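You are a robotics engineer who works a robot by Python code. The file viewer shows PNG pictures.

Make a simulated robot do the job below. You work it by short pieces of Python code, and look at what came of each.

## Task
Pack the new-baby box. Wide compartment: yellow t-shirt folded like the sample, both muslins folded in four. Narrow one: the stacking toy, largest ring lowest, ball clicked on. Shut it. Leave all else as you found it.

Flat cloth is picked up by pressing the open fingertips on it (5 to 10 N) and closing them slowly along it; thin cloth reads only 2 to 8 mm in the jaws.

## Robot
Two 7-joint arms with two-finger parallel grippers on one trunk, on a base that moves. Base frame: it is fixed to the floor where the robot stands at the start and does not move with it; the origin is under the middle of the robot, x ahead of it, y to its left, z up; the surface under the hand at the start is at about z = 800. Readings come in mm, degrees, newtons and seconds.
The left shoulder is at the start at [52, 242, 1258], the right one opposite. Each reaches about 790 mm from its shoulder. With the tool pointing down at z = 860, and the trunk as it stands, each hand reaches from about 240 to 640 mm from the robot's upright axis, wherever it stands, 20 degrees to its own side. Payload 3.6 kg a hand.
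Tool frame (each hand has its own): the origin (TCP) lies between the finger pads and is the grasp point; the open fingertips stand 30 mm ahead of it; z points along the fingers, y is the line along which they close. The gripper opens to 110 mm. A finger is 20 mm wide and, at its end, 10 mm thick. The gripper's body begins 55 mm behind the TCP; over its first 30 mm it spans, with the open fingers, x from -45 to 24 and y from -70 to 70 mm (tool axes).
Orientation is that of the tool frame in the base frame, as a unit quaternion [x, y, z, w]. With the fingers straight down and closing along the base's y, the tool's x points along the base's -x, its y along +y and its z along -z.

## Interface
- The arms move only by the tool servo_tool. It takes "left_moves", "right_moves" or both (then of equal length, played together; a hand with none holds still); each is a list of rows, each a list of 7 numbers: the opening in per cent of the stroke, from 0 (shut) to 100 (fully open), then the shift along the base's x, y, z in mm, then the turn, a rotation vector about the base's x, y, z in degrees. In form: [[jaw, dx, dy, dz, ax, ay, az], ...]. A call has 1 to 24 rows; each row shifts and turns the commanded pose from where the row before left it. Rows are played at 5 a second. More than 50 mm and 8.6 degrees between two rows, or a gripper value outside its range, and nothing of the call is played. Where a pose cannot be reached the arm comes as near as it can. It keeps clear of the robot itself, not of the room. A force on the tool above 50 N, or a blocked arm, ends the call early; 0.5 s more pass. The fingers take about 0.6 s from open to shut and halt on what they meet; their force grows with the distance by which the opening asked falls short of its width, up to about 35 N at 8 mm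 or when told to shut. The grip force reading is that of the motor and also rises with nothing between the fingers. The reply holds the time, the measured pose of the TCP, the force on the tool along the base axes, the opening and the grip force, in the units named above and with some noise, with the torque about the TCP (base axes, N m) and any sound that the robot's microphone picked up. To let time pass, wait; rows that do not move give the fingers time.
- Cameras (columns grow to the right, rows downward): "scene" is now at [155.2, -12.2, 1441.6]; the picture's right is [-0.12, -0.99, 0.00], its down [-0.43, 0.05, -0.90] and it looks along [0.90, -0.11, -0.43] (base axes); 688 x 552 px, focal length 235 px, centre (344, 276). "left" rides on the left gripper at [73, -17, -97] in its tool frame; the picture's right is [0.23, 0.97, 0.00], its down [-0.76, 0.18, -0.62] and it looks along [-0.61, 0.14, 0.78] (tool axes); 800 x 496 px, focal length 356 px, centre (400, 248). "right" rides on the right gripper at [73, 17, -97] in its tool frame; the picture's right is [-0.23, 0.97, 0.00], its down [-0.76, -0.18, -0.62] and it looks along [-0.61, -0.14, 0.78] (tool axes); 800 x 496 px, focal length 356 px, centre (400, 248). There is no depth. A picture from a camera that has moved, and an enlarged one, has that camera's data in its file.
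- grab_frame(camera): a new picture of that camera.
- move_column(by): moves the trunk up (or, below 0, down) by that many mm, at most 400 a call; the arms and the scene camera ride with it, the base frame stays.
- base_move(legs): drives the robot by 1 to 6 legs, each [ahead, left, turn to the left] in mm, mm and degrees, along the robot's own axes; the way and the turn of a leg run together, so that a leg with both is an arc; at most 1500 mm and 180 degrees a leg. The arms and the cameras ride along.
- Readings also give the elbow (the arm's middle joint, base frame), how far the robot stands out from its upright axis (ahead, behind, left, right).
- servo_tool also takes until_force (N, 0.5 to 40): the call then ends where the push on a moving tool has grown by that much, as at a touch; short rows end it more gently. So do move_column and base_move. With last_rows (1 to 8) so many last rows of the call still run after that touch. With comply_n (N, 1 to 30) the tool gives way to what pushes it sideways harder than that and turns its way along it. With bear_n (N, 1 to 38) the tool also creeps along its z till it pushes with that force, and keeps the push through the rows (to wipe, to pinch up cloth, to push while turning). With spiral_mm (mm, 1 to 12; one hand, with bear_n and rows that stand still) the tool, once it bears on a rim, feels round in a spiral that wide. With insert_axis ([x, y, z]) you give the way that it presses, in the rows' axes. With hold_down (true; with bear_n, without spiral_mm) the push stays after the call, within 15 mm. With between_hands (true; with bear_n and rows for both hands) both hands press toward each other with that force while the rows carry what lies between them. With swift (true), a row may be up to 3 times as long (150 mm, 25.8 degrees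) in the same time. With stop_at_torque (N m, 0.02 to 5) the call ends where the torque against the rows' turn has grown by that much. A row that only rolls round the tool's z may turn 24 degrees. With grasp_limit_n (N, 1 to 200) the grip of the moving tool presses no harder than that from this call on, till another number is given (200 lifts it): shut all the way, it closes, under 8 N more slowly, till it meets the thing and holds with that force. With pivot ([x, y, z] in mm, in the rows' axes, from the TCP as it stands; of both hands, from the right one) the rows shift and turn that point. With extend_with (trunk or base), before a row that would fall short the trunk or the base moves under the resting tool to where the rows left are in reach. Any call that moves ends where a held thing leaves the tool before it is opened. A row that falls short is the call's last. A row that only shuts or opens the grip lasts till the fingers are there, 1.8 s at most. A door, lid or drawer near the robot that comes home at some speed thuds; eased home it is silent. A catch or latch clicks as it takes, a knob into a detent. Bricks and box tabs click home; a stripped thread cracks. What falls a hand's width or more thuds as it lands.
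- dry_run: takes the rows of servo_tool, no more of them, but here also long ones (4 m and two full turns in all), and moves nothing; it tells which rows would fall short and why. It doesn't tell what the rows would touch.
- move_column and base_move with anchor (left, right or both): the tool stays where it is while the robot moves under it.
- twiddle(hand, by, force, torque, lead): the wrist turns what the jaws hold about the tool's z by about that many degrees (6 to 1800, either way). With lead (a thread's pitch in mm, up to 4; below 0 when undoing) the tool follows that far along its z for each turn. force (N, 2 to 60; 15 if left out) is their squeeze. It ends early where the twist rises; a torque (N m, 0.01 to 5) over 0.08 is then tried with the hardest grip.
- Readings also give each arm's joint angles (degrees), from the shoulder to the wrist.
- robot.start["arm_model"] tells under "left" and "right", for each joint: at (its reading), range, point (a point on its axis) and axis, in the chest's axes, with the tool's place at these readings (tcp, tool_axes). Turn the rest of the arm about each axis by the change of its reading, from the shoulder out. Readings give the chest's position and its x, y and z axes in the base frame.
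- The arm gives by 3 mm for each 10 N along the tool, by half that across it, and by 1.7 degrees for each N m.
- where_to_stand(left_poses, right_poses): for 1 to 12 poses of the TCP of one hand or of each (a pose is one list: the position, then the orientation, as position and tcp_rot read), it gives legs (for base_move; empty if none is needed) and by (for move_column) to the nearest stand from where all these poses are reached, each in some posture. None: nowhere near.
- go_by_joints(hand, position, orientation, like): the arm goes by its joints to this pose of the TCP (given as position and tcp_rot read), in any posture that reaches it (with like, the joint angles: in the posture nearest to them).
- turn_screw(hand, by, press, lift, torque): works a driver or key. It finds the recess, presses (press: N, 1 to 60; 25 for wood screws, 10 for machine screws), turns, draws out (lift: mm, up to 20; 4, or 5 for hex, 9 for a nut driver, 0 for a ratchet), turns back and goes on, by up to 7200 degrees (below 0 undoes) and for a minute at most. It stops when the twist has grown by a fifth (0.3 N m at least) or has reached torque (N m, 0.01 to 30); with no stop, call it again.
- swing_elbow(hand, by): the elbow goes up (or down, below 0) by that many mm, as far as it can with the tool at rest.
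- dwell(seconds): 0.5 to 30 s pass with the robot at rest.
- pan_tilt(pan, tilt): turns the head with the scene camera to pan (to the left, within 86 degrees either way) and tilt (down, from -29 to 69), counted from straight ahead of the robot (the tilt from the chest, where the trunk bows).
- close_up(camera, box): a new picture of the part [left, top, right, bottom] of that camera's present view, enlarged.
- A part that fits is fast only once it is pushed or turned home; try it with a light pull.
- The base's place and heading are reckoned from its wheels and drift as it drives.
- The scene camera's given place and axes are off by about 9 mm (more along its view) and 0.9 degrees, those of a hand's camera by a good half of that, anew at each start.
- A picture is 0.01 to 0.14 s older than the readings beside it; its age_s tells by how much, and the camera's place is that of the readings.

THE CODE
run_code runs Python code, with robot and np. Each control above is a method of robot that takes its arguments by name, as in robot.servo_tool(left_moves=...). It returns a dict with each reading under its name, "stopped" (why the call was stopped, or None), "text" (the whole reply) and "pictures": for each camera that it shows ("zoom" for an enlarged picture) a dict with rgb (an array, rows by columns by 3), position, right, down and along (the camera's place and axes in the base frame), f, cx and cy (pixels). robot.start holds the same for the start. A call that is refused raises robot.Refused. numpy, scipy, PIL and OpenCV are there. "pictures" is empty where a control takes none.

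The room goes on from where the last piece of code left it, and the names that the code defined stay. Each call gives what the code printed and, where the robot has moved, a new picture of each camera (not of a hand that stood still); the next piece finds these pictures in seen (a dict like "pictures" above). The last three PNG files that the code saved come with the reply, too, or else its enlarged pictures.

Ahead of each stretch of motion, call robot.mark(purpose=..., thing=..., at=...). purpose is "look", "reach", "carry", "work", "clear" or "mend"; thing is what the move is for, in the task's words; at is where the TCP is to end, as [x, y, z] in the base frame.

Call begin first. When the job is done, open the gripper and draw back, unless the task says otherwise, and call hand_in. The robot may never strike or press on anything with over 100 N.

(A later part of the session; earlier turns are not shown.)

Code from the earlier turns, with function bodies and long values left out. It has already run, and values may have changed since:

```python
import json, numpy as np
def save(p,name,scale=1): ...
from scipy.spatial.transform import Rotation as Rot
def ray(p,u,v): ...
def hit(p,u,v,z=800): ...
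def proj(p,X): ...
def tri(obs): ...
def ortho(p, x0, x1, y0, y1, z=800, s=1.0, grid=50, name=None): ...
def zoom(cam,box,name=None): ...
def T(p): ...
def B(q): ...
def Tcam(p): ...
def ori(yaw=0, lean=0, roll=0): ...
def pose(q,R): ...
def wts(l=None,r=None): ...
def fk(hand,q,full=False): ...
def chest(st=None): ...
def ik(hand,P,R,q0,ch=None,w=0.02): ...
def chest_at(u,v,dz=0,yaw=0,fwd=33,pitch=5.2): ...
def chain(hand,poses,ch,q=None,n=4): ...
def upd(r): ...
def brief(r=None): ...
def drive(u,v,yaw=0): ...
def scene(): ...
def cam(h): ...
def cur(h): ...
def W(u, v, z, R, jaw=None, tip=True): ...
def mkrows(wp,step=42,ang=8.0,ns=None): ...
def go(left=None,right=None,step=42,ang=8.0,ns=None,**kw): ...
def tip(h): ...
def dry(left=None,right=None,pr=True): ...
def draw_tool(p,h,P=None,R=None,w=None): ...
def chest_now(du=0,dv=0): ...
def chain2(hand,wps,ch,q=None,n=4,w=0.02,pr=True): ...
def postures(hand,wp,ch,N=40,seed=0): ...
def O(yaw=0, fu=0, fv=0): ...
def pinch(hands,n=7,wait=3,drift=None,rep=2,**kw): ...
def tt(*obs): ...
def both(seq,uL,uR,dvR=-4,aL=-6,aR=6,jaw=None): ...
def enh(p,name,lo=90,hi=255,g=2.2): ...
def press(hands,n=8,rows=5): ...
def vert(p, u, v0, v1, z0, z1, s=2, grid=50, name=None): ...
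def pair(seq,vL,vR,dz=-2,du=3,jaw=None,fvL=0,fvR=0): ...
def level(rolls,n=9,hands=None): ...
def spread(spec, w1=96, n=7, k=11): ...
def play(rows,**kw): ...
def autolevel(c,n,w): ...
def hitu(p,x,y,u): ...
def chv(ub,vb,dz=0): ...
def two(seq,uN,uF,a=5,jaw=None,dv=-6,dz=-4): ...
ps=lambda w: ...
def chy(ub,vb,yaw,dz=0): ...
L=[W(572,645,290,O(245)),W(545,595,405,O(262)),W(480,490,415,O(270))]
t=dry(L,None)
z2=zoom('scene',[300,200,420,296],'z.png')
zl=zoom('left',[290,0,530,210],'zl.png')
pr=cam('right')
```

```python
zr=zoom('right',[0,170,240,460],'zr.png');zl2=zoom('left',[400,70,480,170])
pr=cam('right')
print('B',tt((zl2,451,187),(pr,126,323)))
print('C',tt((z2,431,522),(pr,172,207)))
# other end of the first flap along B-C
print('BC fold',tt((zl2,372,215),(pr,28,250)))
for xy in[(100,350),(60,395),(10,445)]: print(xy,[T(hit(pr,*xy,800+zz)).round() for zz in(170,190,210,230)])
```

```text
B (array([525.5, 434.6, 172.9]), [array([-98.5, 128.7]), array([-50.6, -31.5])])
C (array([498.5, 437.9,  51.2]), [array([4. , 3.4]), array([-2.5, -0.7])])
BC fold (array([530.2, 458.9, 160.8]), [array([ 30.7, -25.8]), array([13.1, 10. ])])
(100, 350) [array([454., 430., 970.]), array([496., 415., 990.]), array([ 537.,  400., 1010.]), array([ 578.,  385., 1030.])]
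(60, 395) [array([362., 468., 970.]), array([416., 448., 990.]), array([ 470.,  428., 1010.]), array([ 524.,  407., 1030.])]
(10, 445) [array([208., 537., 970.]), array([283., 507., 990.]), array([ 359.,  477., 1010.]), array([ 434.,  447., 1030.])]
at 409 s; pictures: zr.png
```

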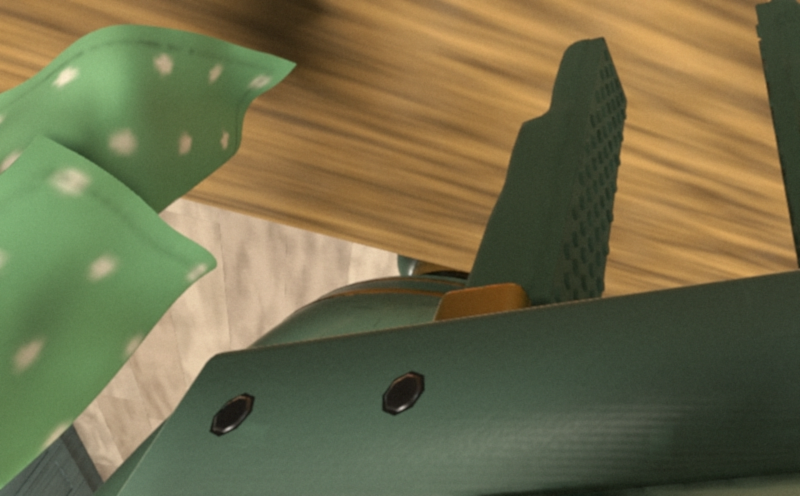

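```python
print('B',tt((zl2,451,187),(zr,45,138)))
print('fold',tt((zr,215,263),(z2,487,410)))
zr2=zoom('right',[0,230,140,350],'zr.png')
for xy in[(372,215),(430,195),(395,295)]: print(xy,[T(hit(zl2,*xy,800+zz)).round() for zz in(140,160,200,250)])
```

```text
B (array([539.4, 462.5, 163.7]), [array([ 0.4, -0.3]), array([0.4, 0.2])])
fold (array([478. , 421.6, 159.7]), [array([-11.3,  -1.1]), array([9.8, 8.4])])
(372, 215) [array([529., 446., 940.]), array([526., 452., 960.]), array([ 519.,  464., 1000.]), array([ 511.,  478., 1050.])]
(430, 195) [array([540., 453., 940.]), array([536., 459., 960.]), array([ 529.,  470., 1000.]), array([ 519.,  484., 1050.])]
(395, 295) [array([539., 430., 940.]), array([535., 437., 960.]), array([ 528.,  450., 1000.]), array([ 518.,  467., 1050.])]
at 409 s; pictures: zr.png
```

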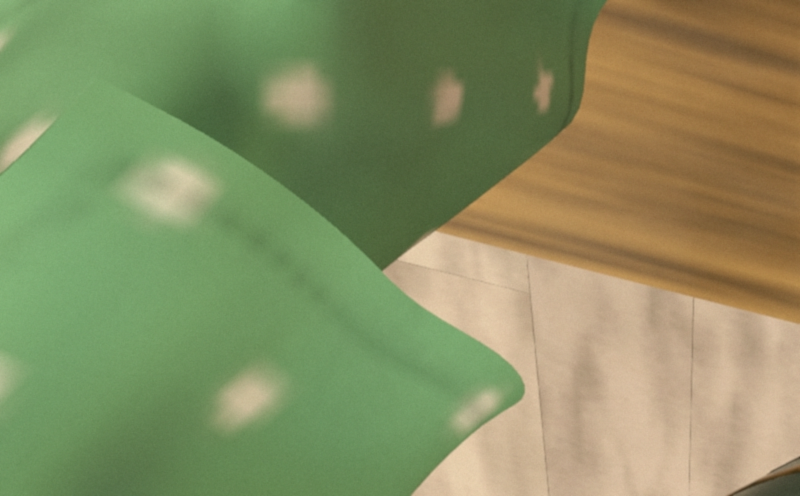

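```python
def OA(yaw,lean): return Rot.from_euler('z',yaw,degrees=True)*O(0,-lean,0)
az=-62;d=np.array([np.cos(np.radians(az)),np.sin(np.radians(az))])
rot=az-40;c_,s_=np.cos(np.radians(rot)),np.sin(np.radians(rot))
Bn=np.array([480,490])+np.array([[c_,-s_],[s_,c_]])@np.array([59,-28]);print(Bn)
P=Bn+75*d
L=[W(480,490,415,O(270+rot/2)),W(480,490,415,O(270+rot))]
R=[W(590,310,195,OA(-100,20),44),W(P[0],P[1],195,OA(az,55),50)]
t=dry(L,R)
Pg=Bn-25*d
t2=dry(None,R+[W(Pg[0],Pg[1],172,OA(az,55),50)])
if 'every row' in t and 'every row' in t2:
    robot.mark(purpose='reach',thing='green muslin: second corner',at=[float(x) for x in R[-1][0]])
    r=go(L,R,step=30,ang=7)
    upd(robot.dwell(seconds=2))
    brief()
    z1=zoom('scene',[270,170,450,314],'z.png');zl=zoom('left',[290,0,530,210],'zl.png');pr=cam('right');save(pr,'r.png')
```

```text
[440.34507742 438.1108189 ]
every row is in reach
every row is in reach
left T [ 480.3  490.4 1244.7] z [-0.  0. -1.] x [ 0.98 -0.21 -0.  ] w 2.0 gf 28.4 F [-0.1, -0.1, -1.0] q [140  18 -93  86 -98 128  -4]
right T [ 487.8  350.7 1011.9] z [-0.39  0.72 -0.57] x [-0.27  0.51  0.82] w 48.4 gf 0.0 F [-0.5, -1.7, -0.4] q [ 86  55 -81 121 -75  59 -66]
t 414.5 stopped: None base [ 85.  311.5] 29.4 chest [ 144.4  330.4 1163.3] pitch 9.8
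at 415 s; pictures: scene, right, left, z.png, zl.png, r.png
```

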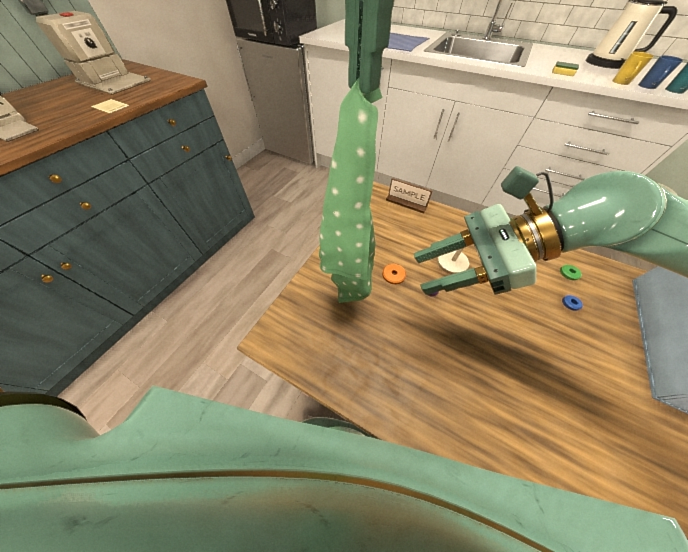

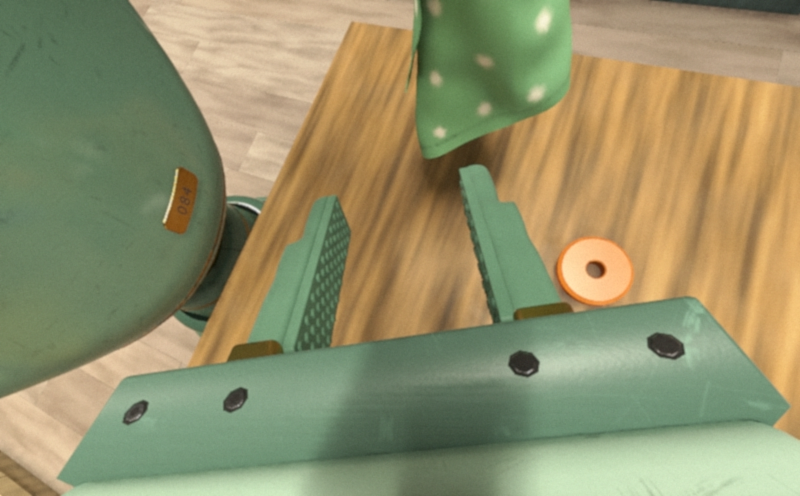

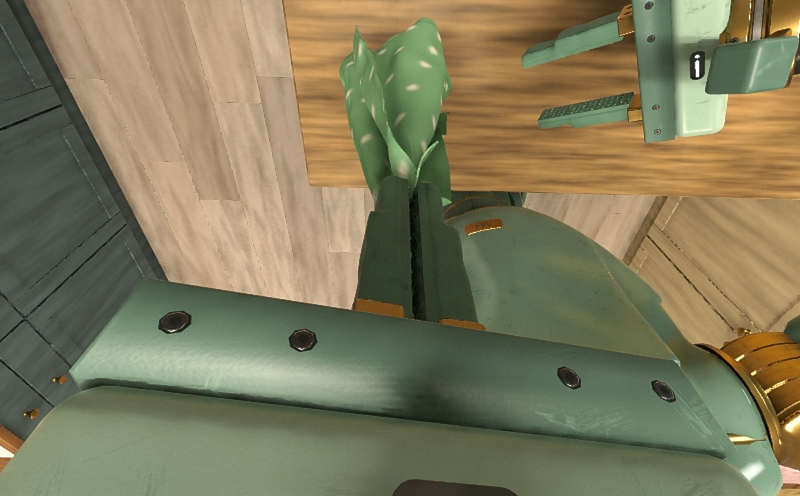

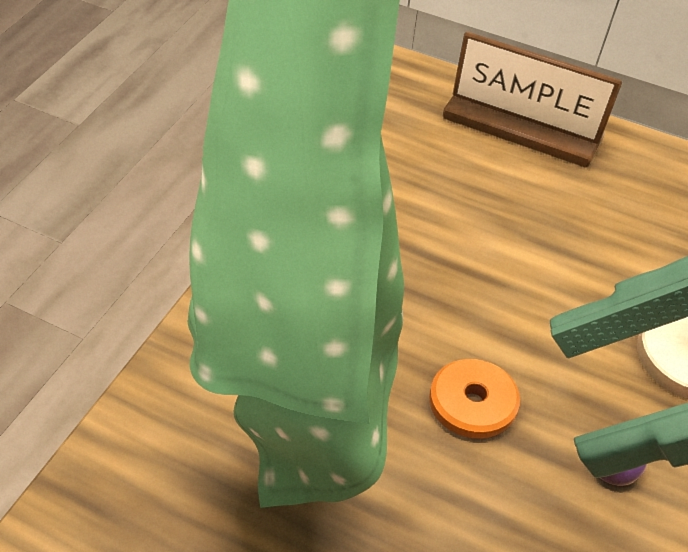

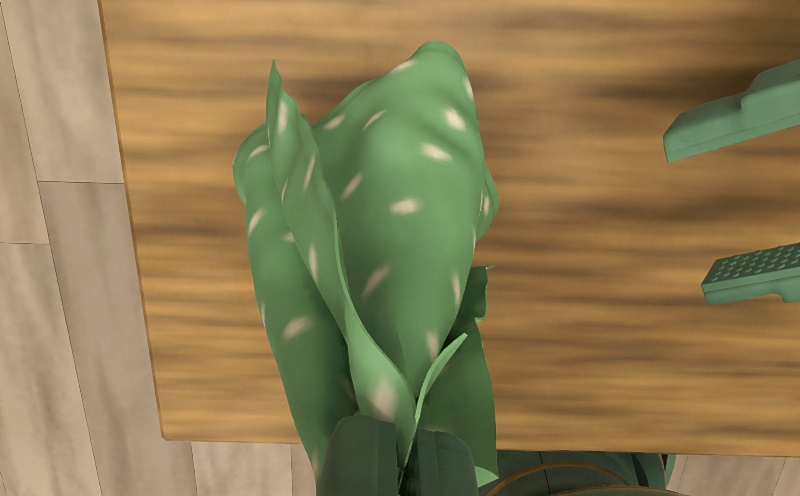

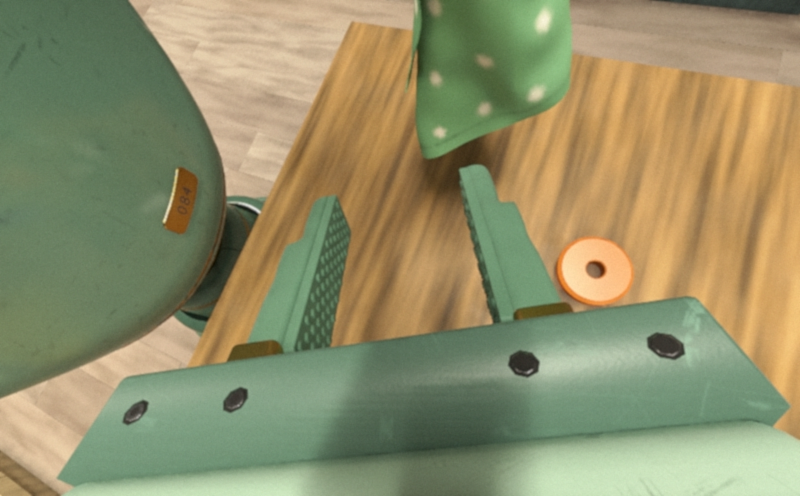

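```python
zr=zoom('right',[340,0,520,170],'zr.png');zl2=zoom('left',[395,70,475,160],'zl.png');z1=zoom('scene',[305,235,395,307],'z.png')
```

```text
at 415 s; pictures: zr.png, zl.png, z.png
```

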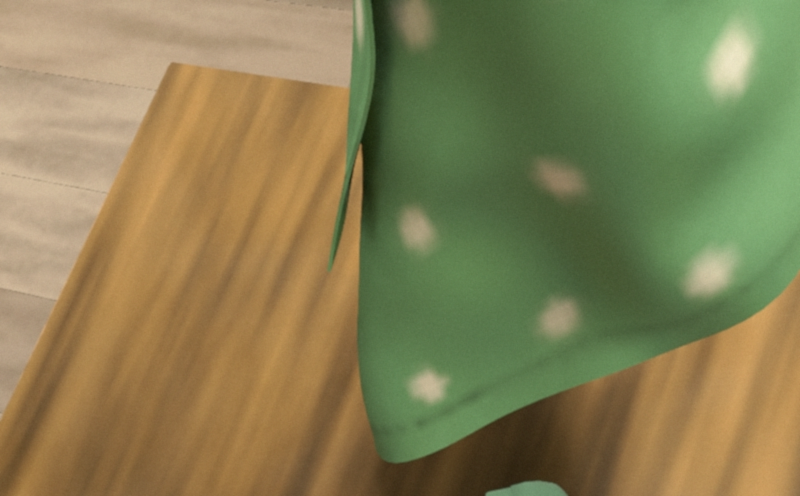

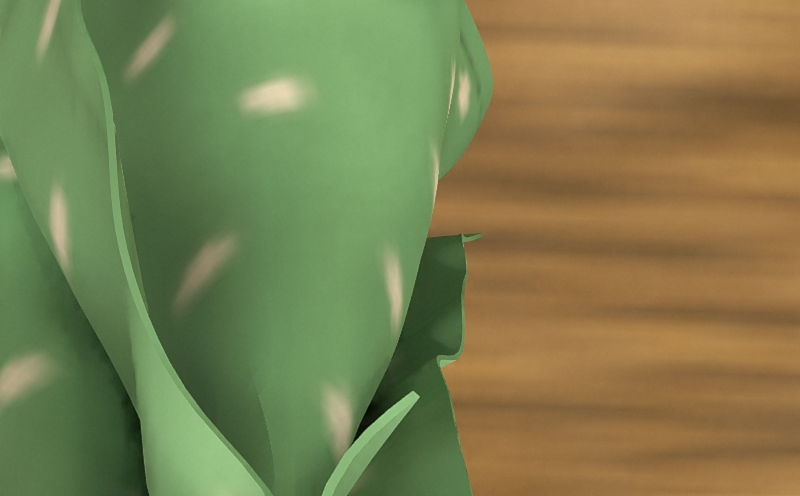

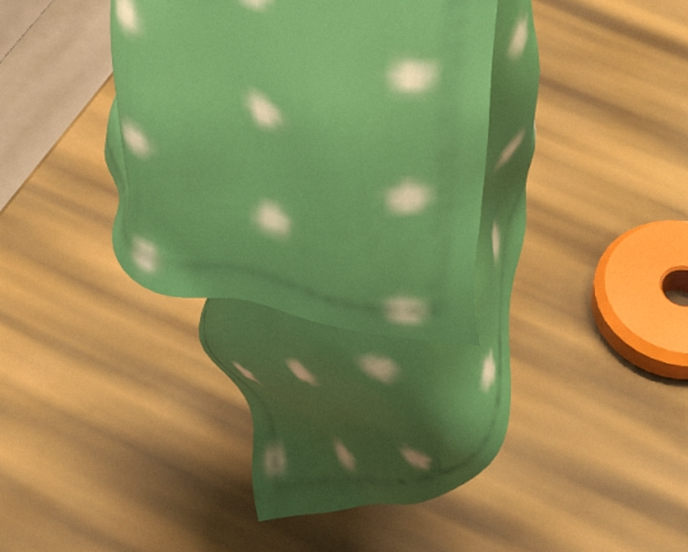

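```python
print('B all',tt((zr,330,272),(zl2,481,235),(z1,478,345)))
print('B r+s',tt((zr,330,272),(z1,478,345)),'r+l',tt((zr,330,272),(zl2,481,235)),'l+s',tt((z1,478,345),(zl2,481,235)))
print('lobe',tt((zr,392,462),(z1,495,465)))
for xy in[(330,272),(360,150),(372,70),(358,10)]: print(xy,[T(hit(zr,*xy,800+zz)).round() for zz in(160,180,200)])
for xy in[(478,345),(400,338),(300,312),(160,295)]: print(xy,[T(hit(z1,*xy,800+zz)).round() for zz in(155,165)])
print(tip('right'))
for xy in[(552,320),(570,358),(576,440),(595,478)]: pass
pl=cam('left');p=scene()
print('finger tips',tt((p,416,260),(pl,522,63)),tt((p,422,290),(pl,538,122)))
```

```text
B all (array([442.8, 441.2, 168.2]), [array([-28.5, -12.8]), array([ -4.6, -33.7]), array([4.3, 3.9])])
B r+s (array([446.7, 443.6, 162.8]), [array([0., 0.]), array([0., 0.])]) r+l (array([442.5, 440.7, 167.5]), [array([-30.2,  -7.9]), array([ -2.3, -33.2])]) l+s (array([438.9, 440.9, 175.3]), [array([0.8, 0.1]), array([-0.9,  0.4])])
lobe (array([453.8, 437.3, 104. ]), [array([-1.5,  2.2]), array([-1.4, -1.9])])
(330, 272) [array([446., 446., 960.]), array([454., 431., 980.]), array([ 463.,  417., 1000.])]
(360, 150) [array([442., 474., 960.]), array([451., 456., 980.]), array([ 460.,  438., 1000.])]
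(372, 70) [array([437., 493., 960.]), array([447., 473., 980.]), array([ 457.,  453., 1000.])]
(358, 10) [array([429., 508., 960.]), array([440., 486., 980.]), array([ 451.,  464., 1000.])]
(478, 345) [array([452., 445., 955.]), array([445., 443., 965.])]
(400, 338) [array([445., 461., 955.]), array([439., 459., 965.])]
(300, 312) [array([440., 485., 955.]), array([434., 481., 965.])]
(160, 295) [array([429., 515., 955.]), array([424., 511., 965.])]
[476.2 372.4 194.7]
finger tips (array([491.2, 385.9, 202.8]), [array([-0.8,  0. ]), array([ 1.4, -0.3])]) (array([441.8, 360.1, 205.1]), [array([-0.5, -0. ]), array([ 0.8, -0.1])])
at 415 s; pictures: none, as the robot has not moved
```

```python
for a in[(428,386),(417,230),(413,20),(560,318),(558,178),(710,272),(732,60)]:
    out=[]
    for b in[(488,370),(497,240),(511,148),(519,38),(378,368),(415,457)]:
        X,e=tt((zr,*a),(z1,*b));err=np.abs(e).max()
        if err<14: out.append((b,X.round().tolist(),round(err)))
    for b in[(463,95),(452,85),(436,165),(393,285)]:
        X,e=tt((zr,*a),(zl2,*b));err=np.abs(e).max()
        if err<45: out.append(('L',b,X.round().tolist(),round(err)))
    print(a,out)
for xy in[(440,180),(430,235),(400,340),(481,235),(463,235),(440,360)]: print(xy,[T(hit(zl2,*xy,800+zz)).round() for zz in(140,175,220,260)])
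```

```text
(428, 386) [((488, 370), [463.0, 445.0, 128.0], 1), ((415, 457), [452.0, 460.0, 96.0], 13), ('L', (463, 95), [459.0, 442.0, 135.0], 33), ('L', (452, 85), [459.0, 444.0, 131.0], 27)]
(417, 230) [((497, 240), [465.0, 448.0, 175.0], 8), ('L', (463, 95), [464.0, 446.0, 175.0], 5), ('L', (452, 85), [464.0, 448.0, 172.0], 1), ('L', (436, 165), [456.0, 450.0, 171.0], 38)]
(413, 20) [((511, 148), [465.0, 450.0, 210.0], 13), ('L', (463, 95), [469.0, 450.0, 212.0], 21), ('L', (452, 85), [469.0, 452.0, 210.0], 26), ('L', (436, 165), [463.0, 454.0, 209.0], 12)]
(560, 318) [((497, 240), [488.0, 456.0, 144.0], 0)]
(558, 178) [((511, 148), [487.0, 456.0, 181.0], 0)]
(710, 272) [((511, 148), [513.0, 466.0, 150.0], 9)]
(732, 60) []
(440, 180) [array([438., 445., 940.]), array([448., 449., 975.]), array([ 462.,  454., 1020.]), array([ 473.,  459., 1060.])]
(430, 235) [array([428., 446., 940.]), array([439., 450., 975.]), array([ 453.,  455., 1020.]), array([ 466.,  460., 1060.])]
(400, 340) [array([406., 450., 940.]), array([419., 454., 975.]), array([ 436.,  459., 1020.]), array([ 451.,  463., 1060.])]
(481, 235) [array([428., 436., 940.]), array([439., 441., 975.]), array([ 453.,  447., 1020.]), array([ 466.,  453., 1060.])]
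(463, 235) [array([428., 439., 940.]), array([439., 444., 975.]), array([ 453.,  450., 1020.]), array([ 466.,  455., 1060.])]
(440, 360) [array([402., 442., 940.]), array([415., 446., 975.]), array([ 433.,  452., 1020.]), array([ 448.,  457., 1060.])]
at 415 s; pictures: none, as the robot has not moved
```

```python
az=-70;a_=np.array([-np.cos(np.radians(az)),-np.sin(np.radians(az))]);n_=np.array([a_[1],-a_[0]]);print(a_,n_)
Bq=np.array([449,441.]);Cq=Bq-10*n_
P=Cq-20*a_
R=[W(P[0],P[1],182,OA(az,55),28)]
t=dry(None,R)
if 'every row' in t:
    r=go(None,R,step=16)
    brief()
    zr=zoom('right',[290,30,520,230],'zr.png');zl2=zoom('left',[400,70,520,170],'zl.png');z1=zoom('scene',[330,235,420,307],'z.png')
```

```text
[-0.34202014  0.93969262] [0.93969262 0.34202014]
every row is in reach
left T [ 480.4  490.5 1244.7] z [-0.  0. -1.] x [ 0.98 -0.21 -0.  ] w 2.0 gf 28.7 F [-0.1, 0.1, -0.8] q [140  18 -93  86 -98 128  -4]
right T [454.1 395.4 999.7] z [-0.28  0.77 -0.57] x [-0.2   0.54  0.82] w 28.5 gf 0.0 F [-1.1, -1.8, 0.0] q [ 88  49 -87 128 -91  43 -36]
t 416.0 stopped: None base [ 85.  311.5] 29.4 chest [ 144.7  330.4 1162.9] pitch 9.8
at 416 s; pictures: scene, right, zr.png, zl.png, z.png
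```

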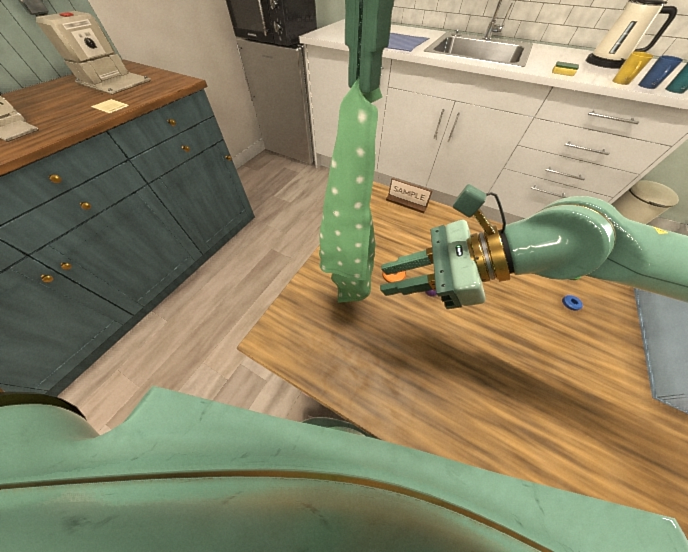

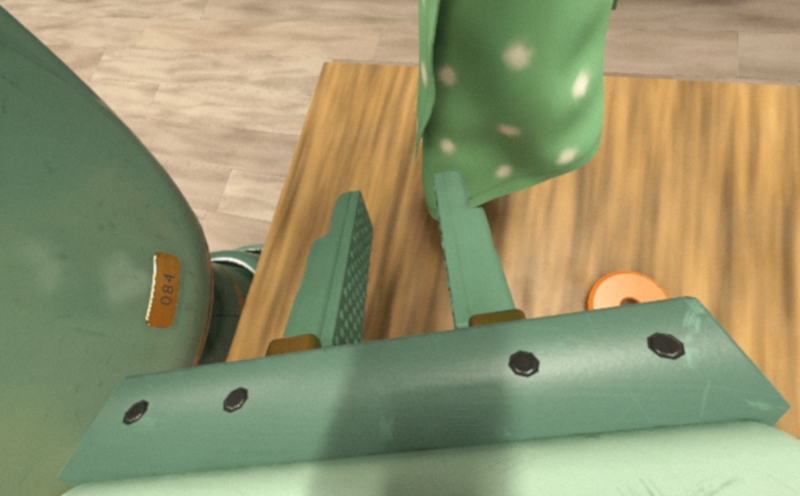

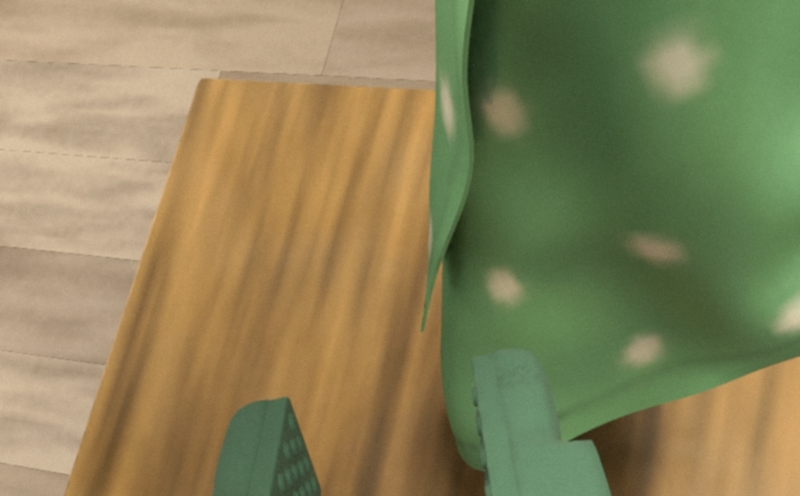

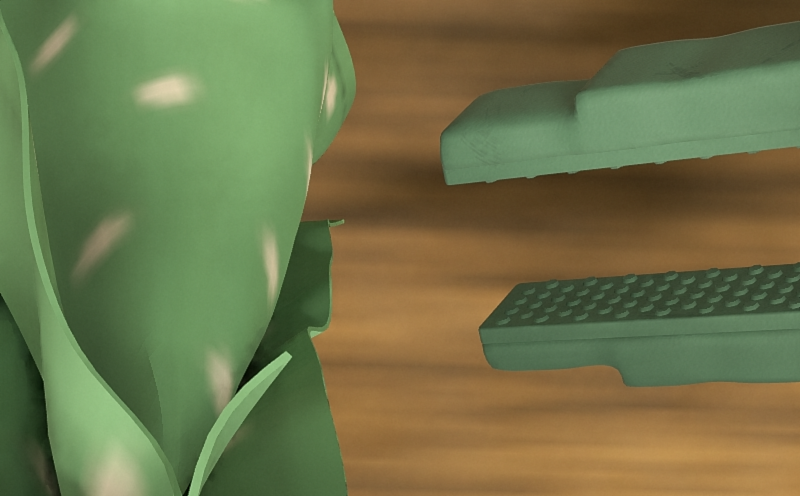

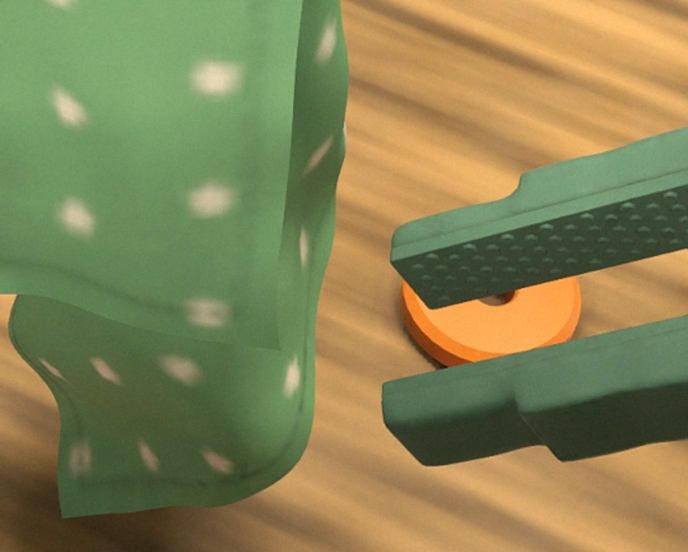

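```python
Bx=tt((zl2,344,221),(z1,280,350));Fx=tt((zl2,447,184),(z1,391,260));print(Bx,Fx)
dd=Bx[0]-Fx[0];print('B - far finger top inner corner: along',dd[:2]@a_,'lateral',dd[:2]@n_,'dz',dd[2])
B2=tt((zr,423,331),(z1,280,350));F2=tt((zr,473,357),(z1,391,260));print(B2,F2)
dd=B2[0]-F2[0];print('along',dd[:2]@a_,'lateral',dd[:2]@n_,'dz',dd[2])
P_,R_=cur('right');fc=T(P_+R_.apply([10,14.2,30]));fc[2]-=800;print('model corner',fc,proj(zr,P_+R_.apply([10,14.2,30])))
for xy in[(423,331),(450,240),(470,160)]:
    for zz in(170,185,200):
        X=T(hit(zr,*xy,800+zz));dd=X-fc;print(xy,zz,'along %.0f lateral %.1f'%(dd[:2]@a_,dd[:2]@n_))
```

```text
(array([436.9, 441.5, 175.4]), [array([-0.8,  0.2]), array([ 0.7, -0. ])]) (array([452. , 426.1, 199.7]), [array([-0.7,  0.1]), array([ 0.5, -0. ])])
B - far finger top inner corner: along 19.635770524320574 lateral -8.922248366651944 dz -24.299999999999983
(array([443.5, 443.8, 164.7]), [array([ 0. , -0.1]), array([0.1, 0. ])]) (array([458.9, 427.6, 189.8]), [array([ 1. , -2.2]), array([1.1, 1.3])])
along 20.490130663946996 lateral -8.930540038227136 dz -25.100000000000023
model corner [457.  428.7 190.7] [463.1212067  344.21502012]
(423, 331) 170 along 16 lateral -7.3
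(423, 331) 185 along 7 lateral -6.3
(423, 331) 200 along -2 lateral -5.3
(450, 240) 170 along 34 lateral 0.6
(450, 240) 185 along 23 lateral 0.8
(450, 240) 200 along 13 lateral 1.0
(470, 160) 170 along 50 lateral 7.1
(470, 160) 185 along 38 lateral 6.6
(470, 160) 200 along 26 lateral 6.2
at 416 s; pictures: none, as the robot has not moved
```

```python
t0=tip('right')[:2]
P1=t0+12*a_+1.5*n_;P2=t0+27*a_+1*n_;P3=t0+47*a_-11*n_
R=[W(*P1,174,OA(az,55),28),W(*P2,173,OA(az,55),28),W(*P3,173,OA(az,55),28)]
t=dry(None,R)
if 'every row' in t:
    r=go(None,R,step=7)
    zr=zoom('right',[290,80,520,280],'zr.png');zl2=zoom('left',[400,70,520,170],'zl.png');z1=zoom('scene',[320,235,410,307],'z.png')
```

```text
every row is in reach
at 419 s; pictures: scene, right, zr.png, zl.png, z.png
```

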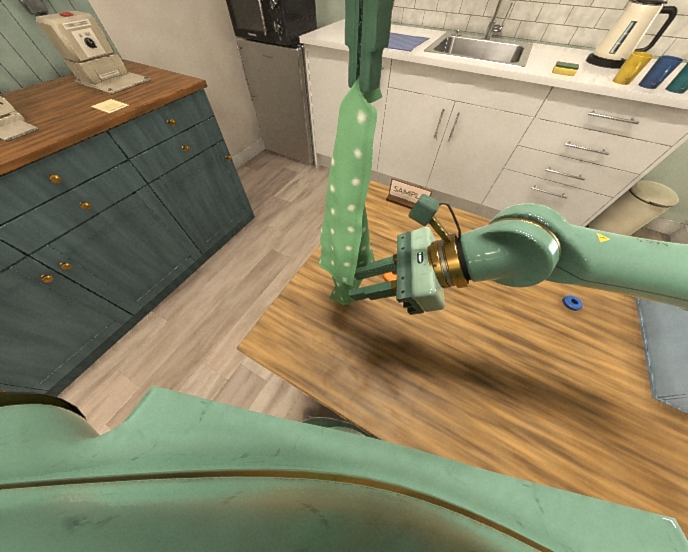

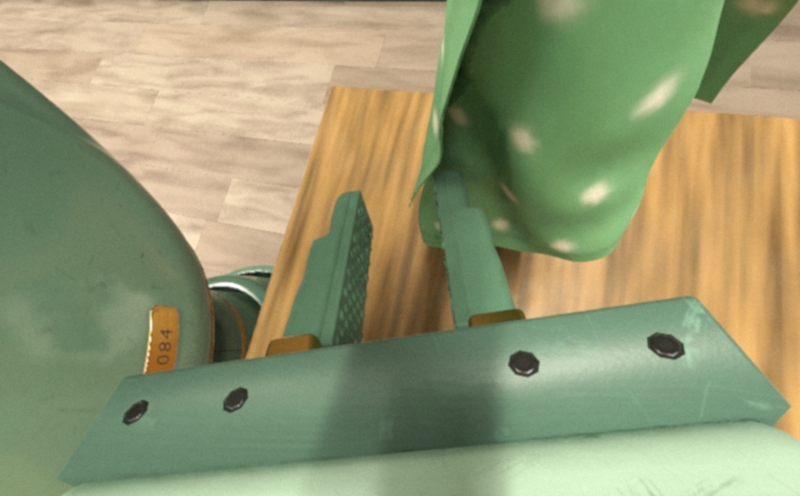

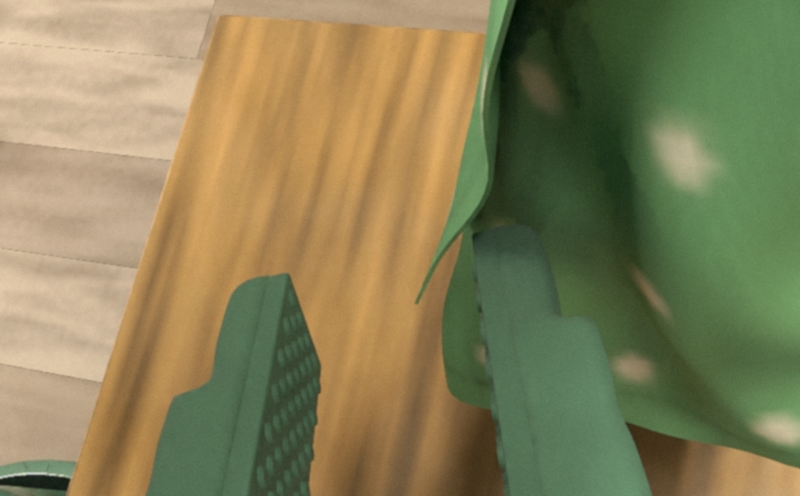

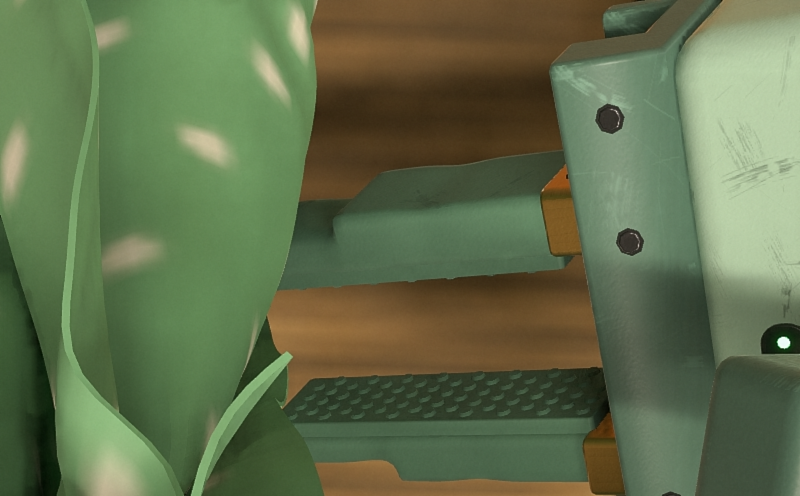

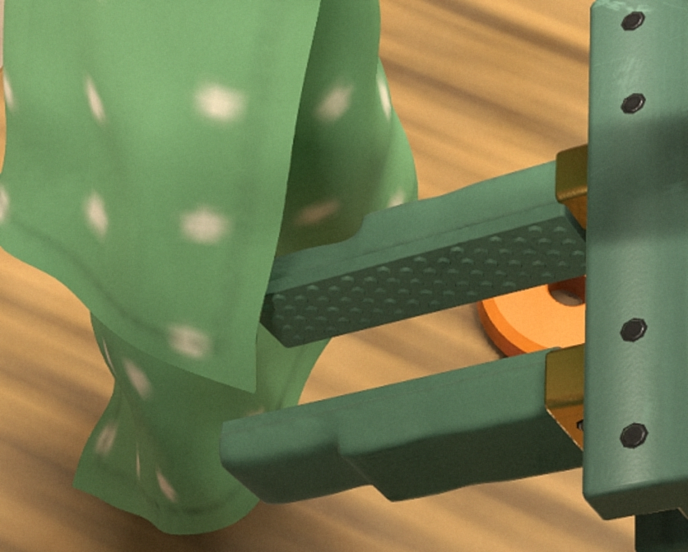

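```python
B2=tt((zr,417,303),(z1,255,392));F2=tt((zr,473,233),(z1,268,293));F3=tt((zr,288,274),(z1,240,415));print(B2,F2,F3)
P_,R_=cur('right');fc=P_+R_.apply([10,14.2,30])
loc=R_.inv().apply(B(B2[0]-F2[0]))+[10,14.2,30];print('B in tool frame',loc.round(1))
for xy in[(262,330),(268,280)]:
    o,dv=ray(z1,*xy)
    # intersect with tool plane y=9
    ol=R_.inv().apply(o-P_);dl=R_.inv().apply(dv);o2,d2=ray(z1,255,392);X0=ol+R_.inv().apply(d2)*(loc[1]-ol[1])/R_.inv().apply(d2)[1]
    X=ol+dl*(loc[1]+3-ol[1])/dl[1];print(xy,(X-X0+loc).round(1))
```

```text
(array([423. , 459.3, 166.2]), [array([-2.2,  6.9]), array([-4.4, -3.9])]) (array([434. , 462.8, 187.5]), [array([-3.5,  9.3]), array([-4.7, -5. ])]) (array([406.4, 454.5, 184.5]), [array([-1.5,  5.3]), array([-3.3, -2.8])])
B in tool frame [-7.2  2.7 42.6]
(262, 330) [ 8.8  5.7 30.9]
(268, 280) [23.3  5.7 20.2]
at 419 s; pictures: none, as the robot has not moved
```

```python
for nm,xy in dict(D=(275,61),Dflap1=(268,100),Dfold=(235,170),gap=(312,125),lobeL=(360,88),lobeT=(435,42),lobeR=(470,90),edge1=(300,130),edge2=(337,220)).items():
    print(nm,[T(hit(zl,*xy,800+zz)).round() for zz in(140,172,230)])
pr=cam('right');print(tt((zl,275,61),(pr,712,102)))
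zoom('left',[290,0,530,210],'zl.png')
```

```text
D [array([508., 534., 940.]), array([512., 530., 972.]), array([ 518.,  524., 1030.])]
Dflap1 [array([494., 538., 940.]), array([499., 534., 972.]), array([ 508.,  527., 1030.])]
Dfold [array([466., 554., 940.]), array([474., 549., 972.]), array([ 486.,  540., 1030.])]
gap [array([485., 519., 940.]), array([490., 517., 972.]), array([ 501.,  513., 1030.])]
lobeL [array([499., 499., 940.]), array([503., 498., 972.]), array([ 512.,  498., 1030.])]
lobeT [array([516., 469., 940.]), array([519., 471., 972.]), array([ 525.,  474., 1030.])]
lobeR [array([499., 453., 940.]), array([504., 456., 972.]), array([ 512.,  462., 1030.])]
edge1 [array([483., 524., 940.]), array([489., 522., 972.]), array([ 499.,  517., 1030.])]
edge2 [array([447., 509., 940.]), array([455., 508., 972.]), array([ 471.,  505., 1030.])]
(array([520.7, 521.9, 174.3]), [array([ 21.5, -27.6]), array([-23., -23.])])
at 419 s; pictures: zl.png
```

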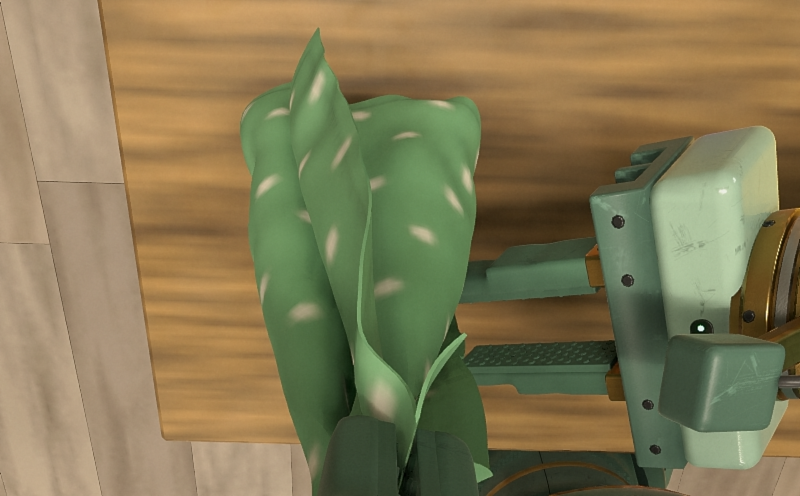

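```python
t0=tip('right')[:2]
P1=t0-62*a_
R=[W(*P1,178,OA(az,55),34),W(510,400,183,OA(az,55),36),W(553,432,185,OA(az,55),36)]
L=[W(480,490,415,O(168)),W(480,490,415,O(140)),W(480,490,415,O(113))]
t=dry(L,R)
if 'every row' in t:
    robot.mark(purpose='mend',thing='green muslin: take the other free corner',at=[float(x) for x in R[-1][0]])
    r=go(L,R,step=[14,18,18],ang=6)
    upd(robot.dwell(seconds=2))
    zr=zoom('right',[290,30,520,230],'zr.png');zl2=zoom('left',[290,0,530,210],'zl.png');z1=zoom('scene',[320,195,440,291],'z.png')
```

```text
every row is in reach
at 425 s; pictures: scene, right, left, zr.png, zl.png, z.png
```

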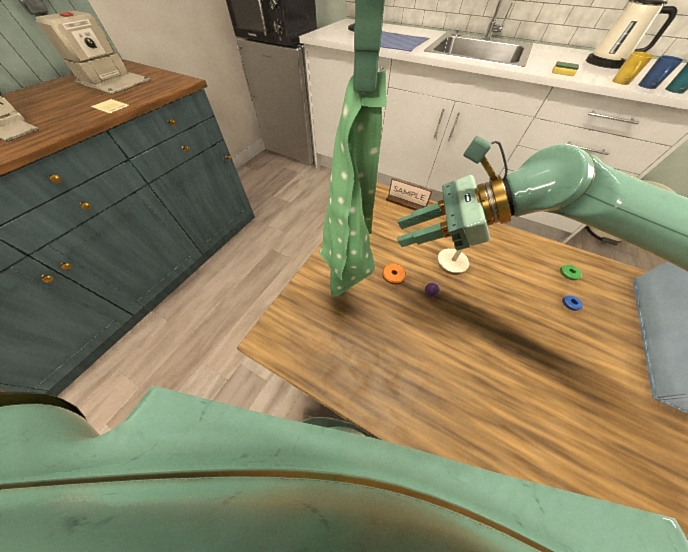

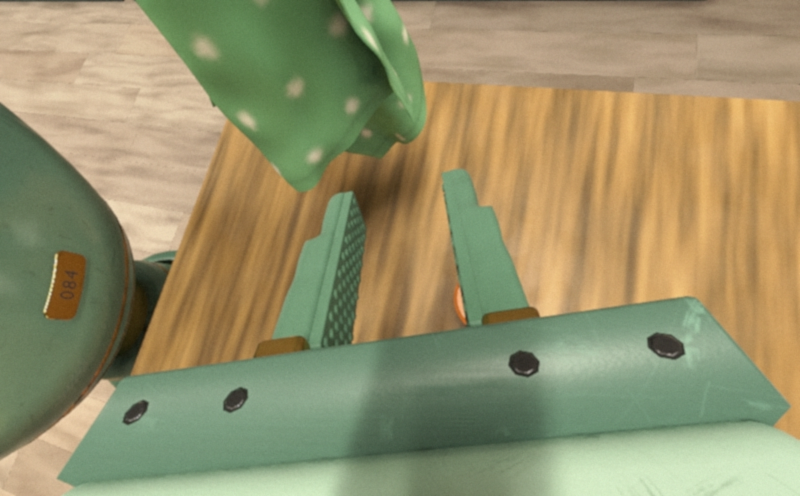

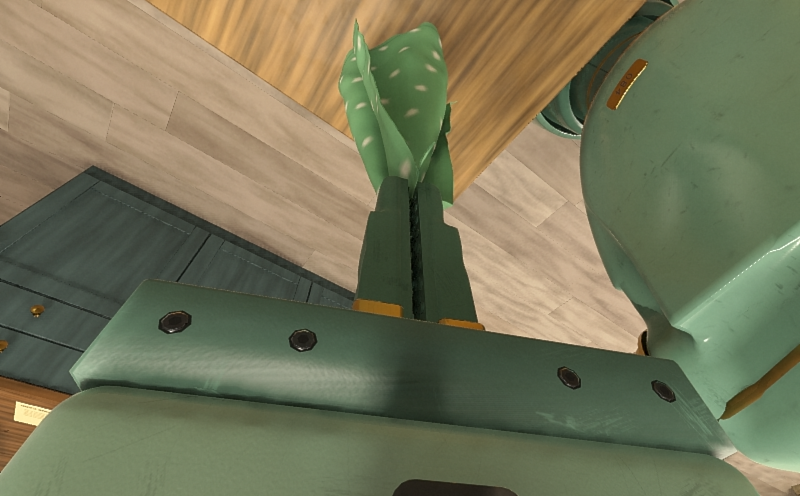

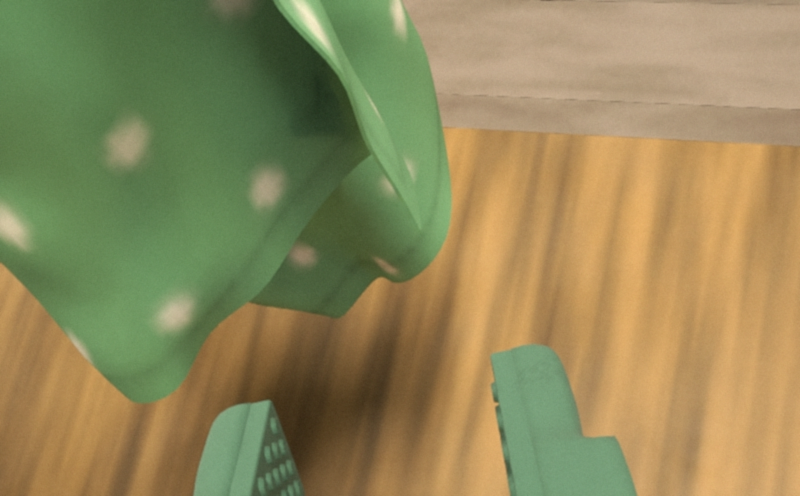

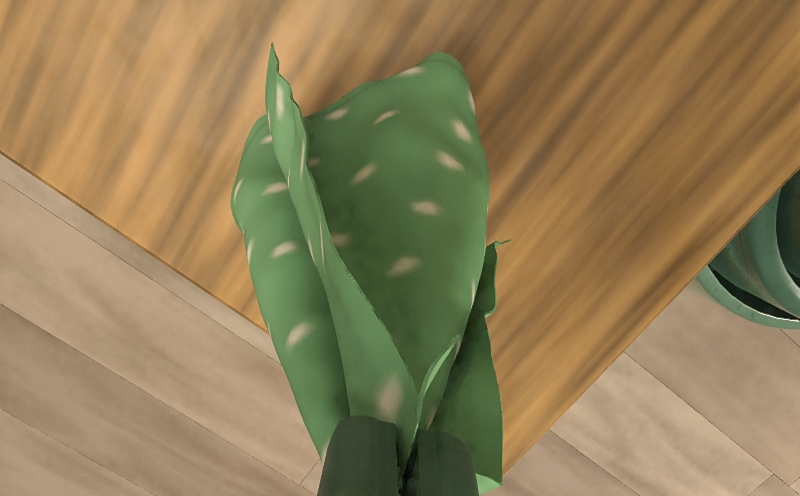

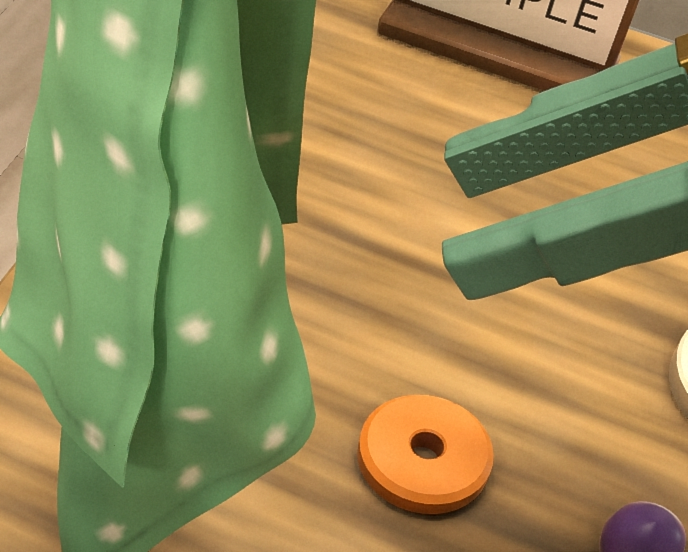

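```python
D2=tt((zr,420,232),(z1,297,222));F2=tt((zr,492,353),(z1,445,155));print(D2,F2,tt((zl2,273,43),(z1,297,222)))
P_,R_=cur('right');fc=T(P_+R_.apply([10,18,30]));fc[2]-=800;print('model corner',fc)
Dq=D2[0]-F2[0]+fc;print('D in R frame',Dq,tip('right'))
dd=Dq-tip('right');print('along',dd[:2]@a_,'lateral',dd[:2]@n_)
for xy in[(273,43),(266,100),(290,95),(310,170)]: print(xy,[T(hit(zl2,*xy,800+zz)).round() for zz in(175,210)])
for xy in[(420,232),(372,152),(340,80)]:
    for zz in(165,185,205):
        X=T(hit(zr,*xy,800+zz));dd=X-tip('right');print(xy,zz,'along %.0f lateral %.1f'%(dd[:2]@a_,dd[:2]@n_))
```

```text
(array([544.6, 480.8, 165.6]), [array([ 1., -3.]), array([1.1, 1.5])]) (array([568.2, 442.6, 192.9]), [array([ 1.8, -5.6]), array([1.9, 2.1])]) (array([532.7, 478.6, 178.7]), [array([ 1.3, -4.2]), array([-4.2, -1.3])])
model corner [567.2 443.1 193.6]
D in R frame [543.6 481.3 166.3] [552.1 431.7 185.5]
along 49.51592520924926 lateral 8.976811832272961
(273, 43) [array([532., 480., 975.]), array([ 532.,  476., 1010.])]
(266, 100) [array([525., 498., 975.]), array([ 525.,  491., 1010.])]
(290, 95) [array([518., 491., 975.]), array([ 519.,  485., 1010.])]
(310, 170) [array([498., 508., 975.]), array([ 501.,  501., 1010.])]
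(420, 232) 165 along 48 lateral 9.5
(420, 232) 185 along 34 lateral 10.3
(420, 232) 205 along 20 lateral 11.2
(372, 152) 165 along 70 lateral 2.4
(372, 152) 185 along 53 lateral 4.2
(372, 152) 205 along 36 lateral 6.0
(340, 80) 165 along 91 lateral -1.9
(340, 80) 185 along 71 lateral 0.4
(340, 80) 205 along 51 lateral 2.9
at 425 s; pictures: none, as the robot has not moved
```

```python
Dxy=Dq[:2]
P1=Dxy-18*a_+3*n_;P2=Dxy+21*a_+2*n_
R=[W(*P1,170,OA(az,55),32),W(*P2,168,OA(az,55),32)]
t=dry(None,R)
if 'every row' in t:
    robot.mark(purpose='reach',thing='green muslin: second corner',at=[float(x) for x in R[-1][0]])
    r=go(None,R,step=[14,10])
    zr=zoom('right',[290,80,520,280],'zr.png');zl2=zoom('left',[290,0,530,210],'zl.png');z1=zoom('scene',[335,200,425,272],'z.png')
```

```text
every row is in reach
at 427 s; pictures: scene, right, zr.png, zl.png, z.png
```

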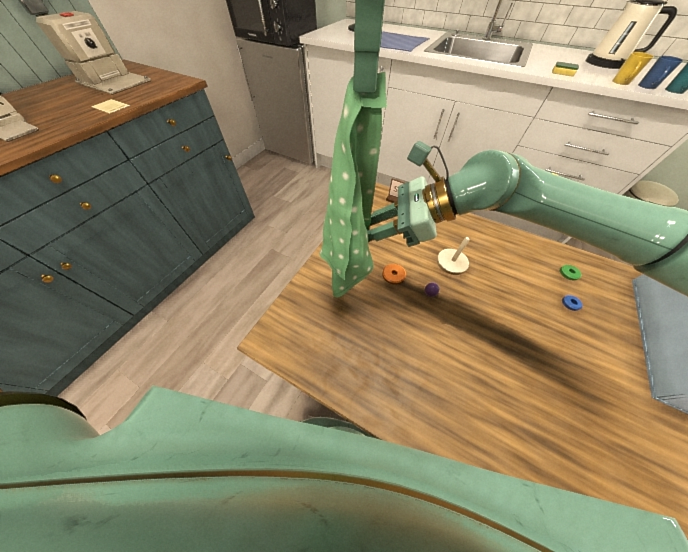

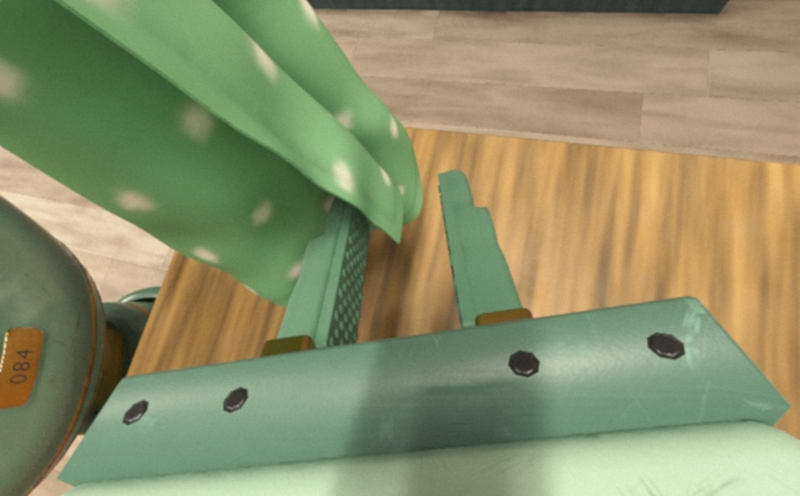

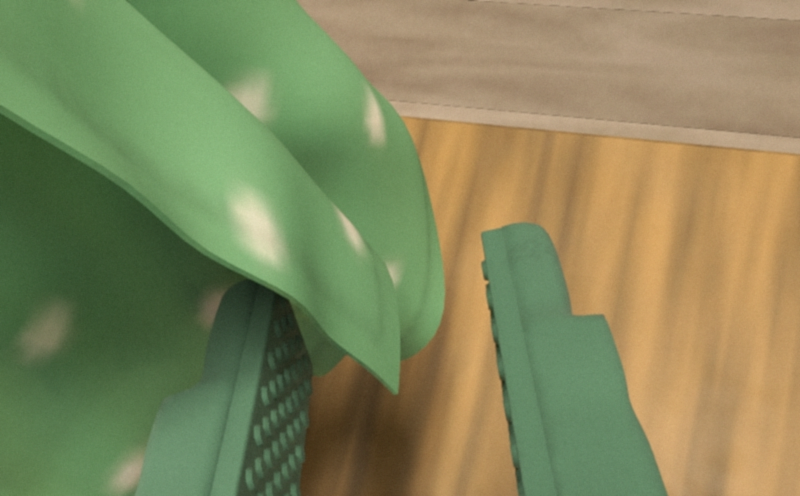

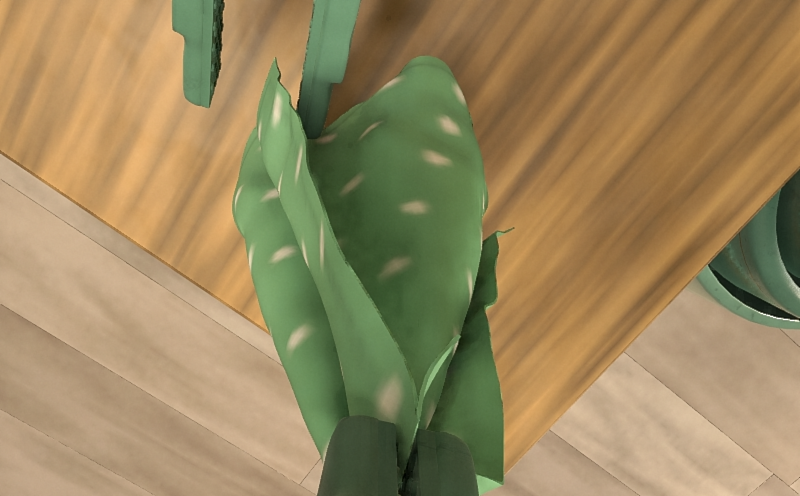

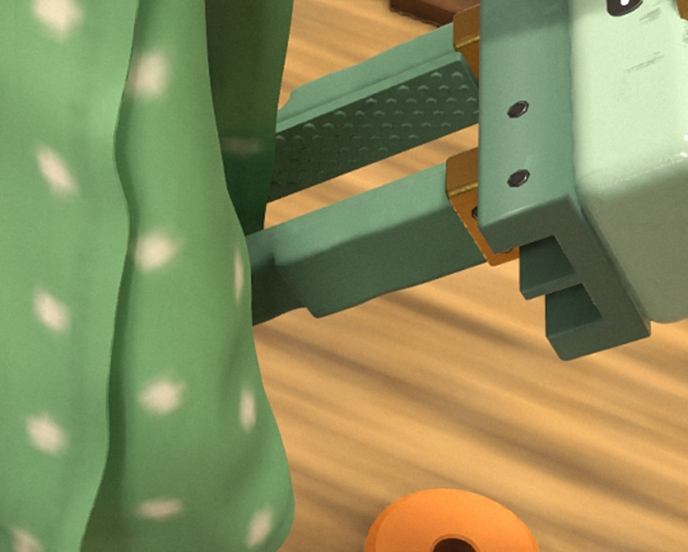

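```python
robot.mark(purpose='work',thing='green muslin: grip the second corner',at=[float(x) for x in cur('right')[0]])
r=play({'right':[[14,0,0,0,0,0,0],[0,0,0,0,0,0,0],[0,0,0,0,0,0,0]]})
brief()
```

```text
left T [ 480.5  489.5 1245.3] z [-0.01 -0.   -1.  ] x [ 0.39 -0.92  0.  ] w 2.0 gf 28.2 F [-0.7, -0.1, -1.0] q [141  18 -95  85 -96 127 -59]
right T [547.1 479.  985. ] z [-0.28  0.77 -0.57] x [-0.2   0.54  0.82] w 1.6 gf 35.2 F [-0.9, -1.4, -0.1] q [ 88  31 -86  98 -80  50 -56]
t 428.4 stopped: None base [ 85.  311.5] 29.4 chest [ 144.1  330.3 1163.9] pitch 9.7
at 428 s; pictures: scene, right
```

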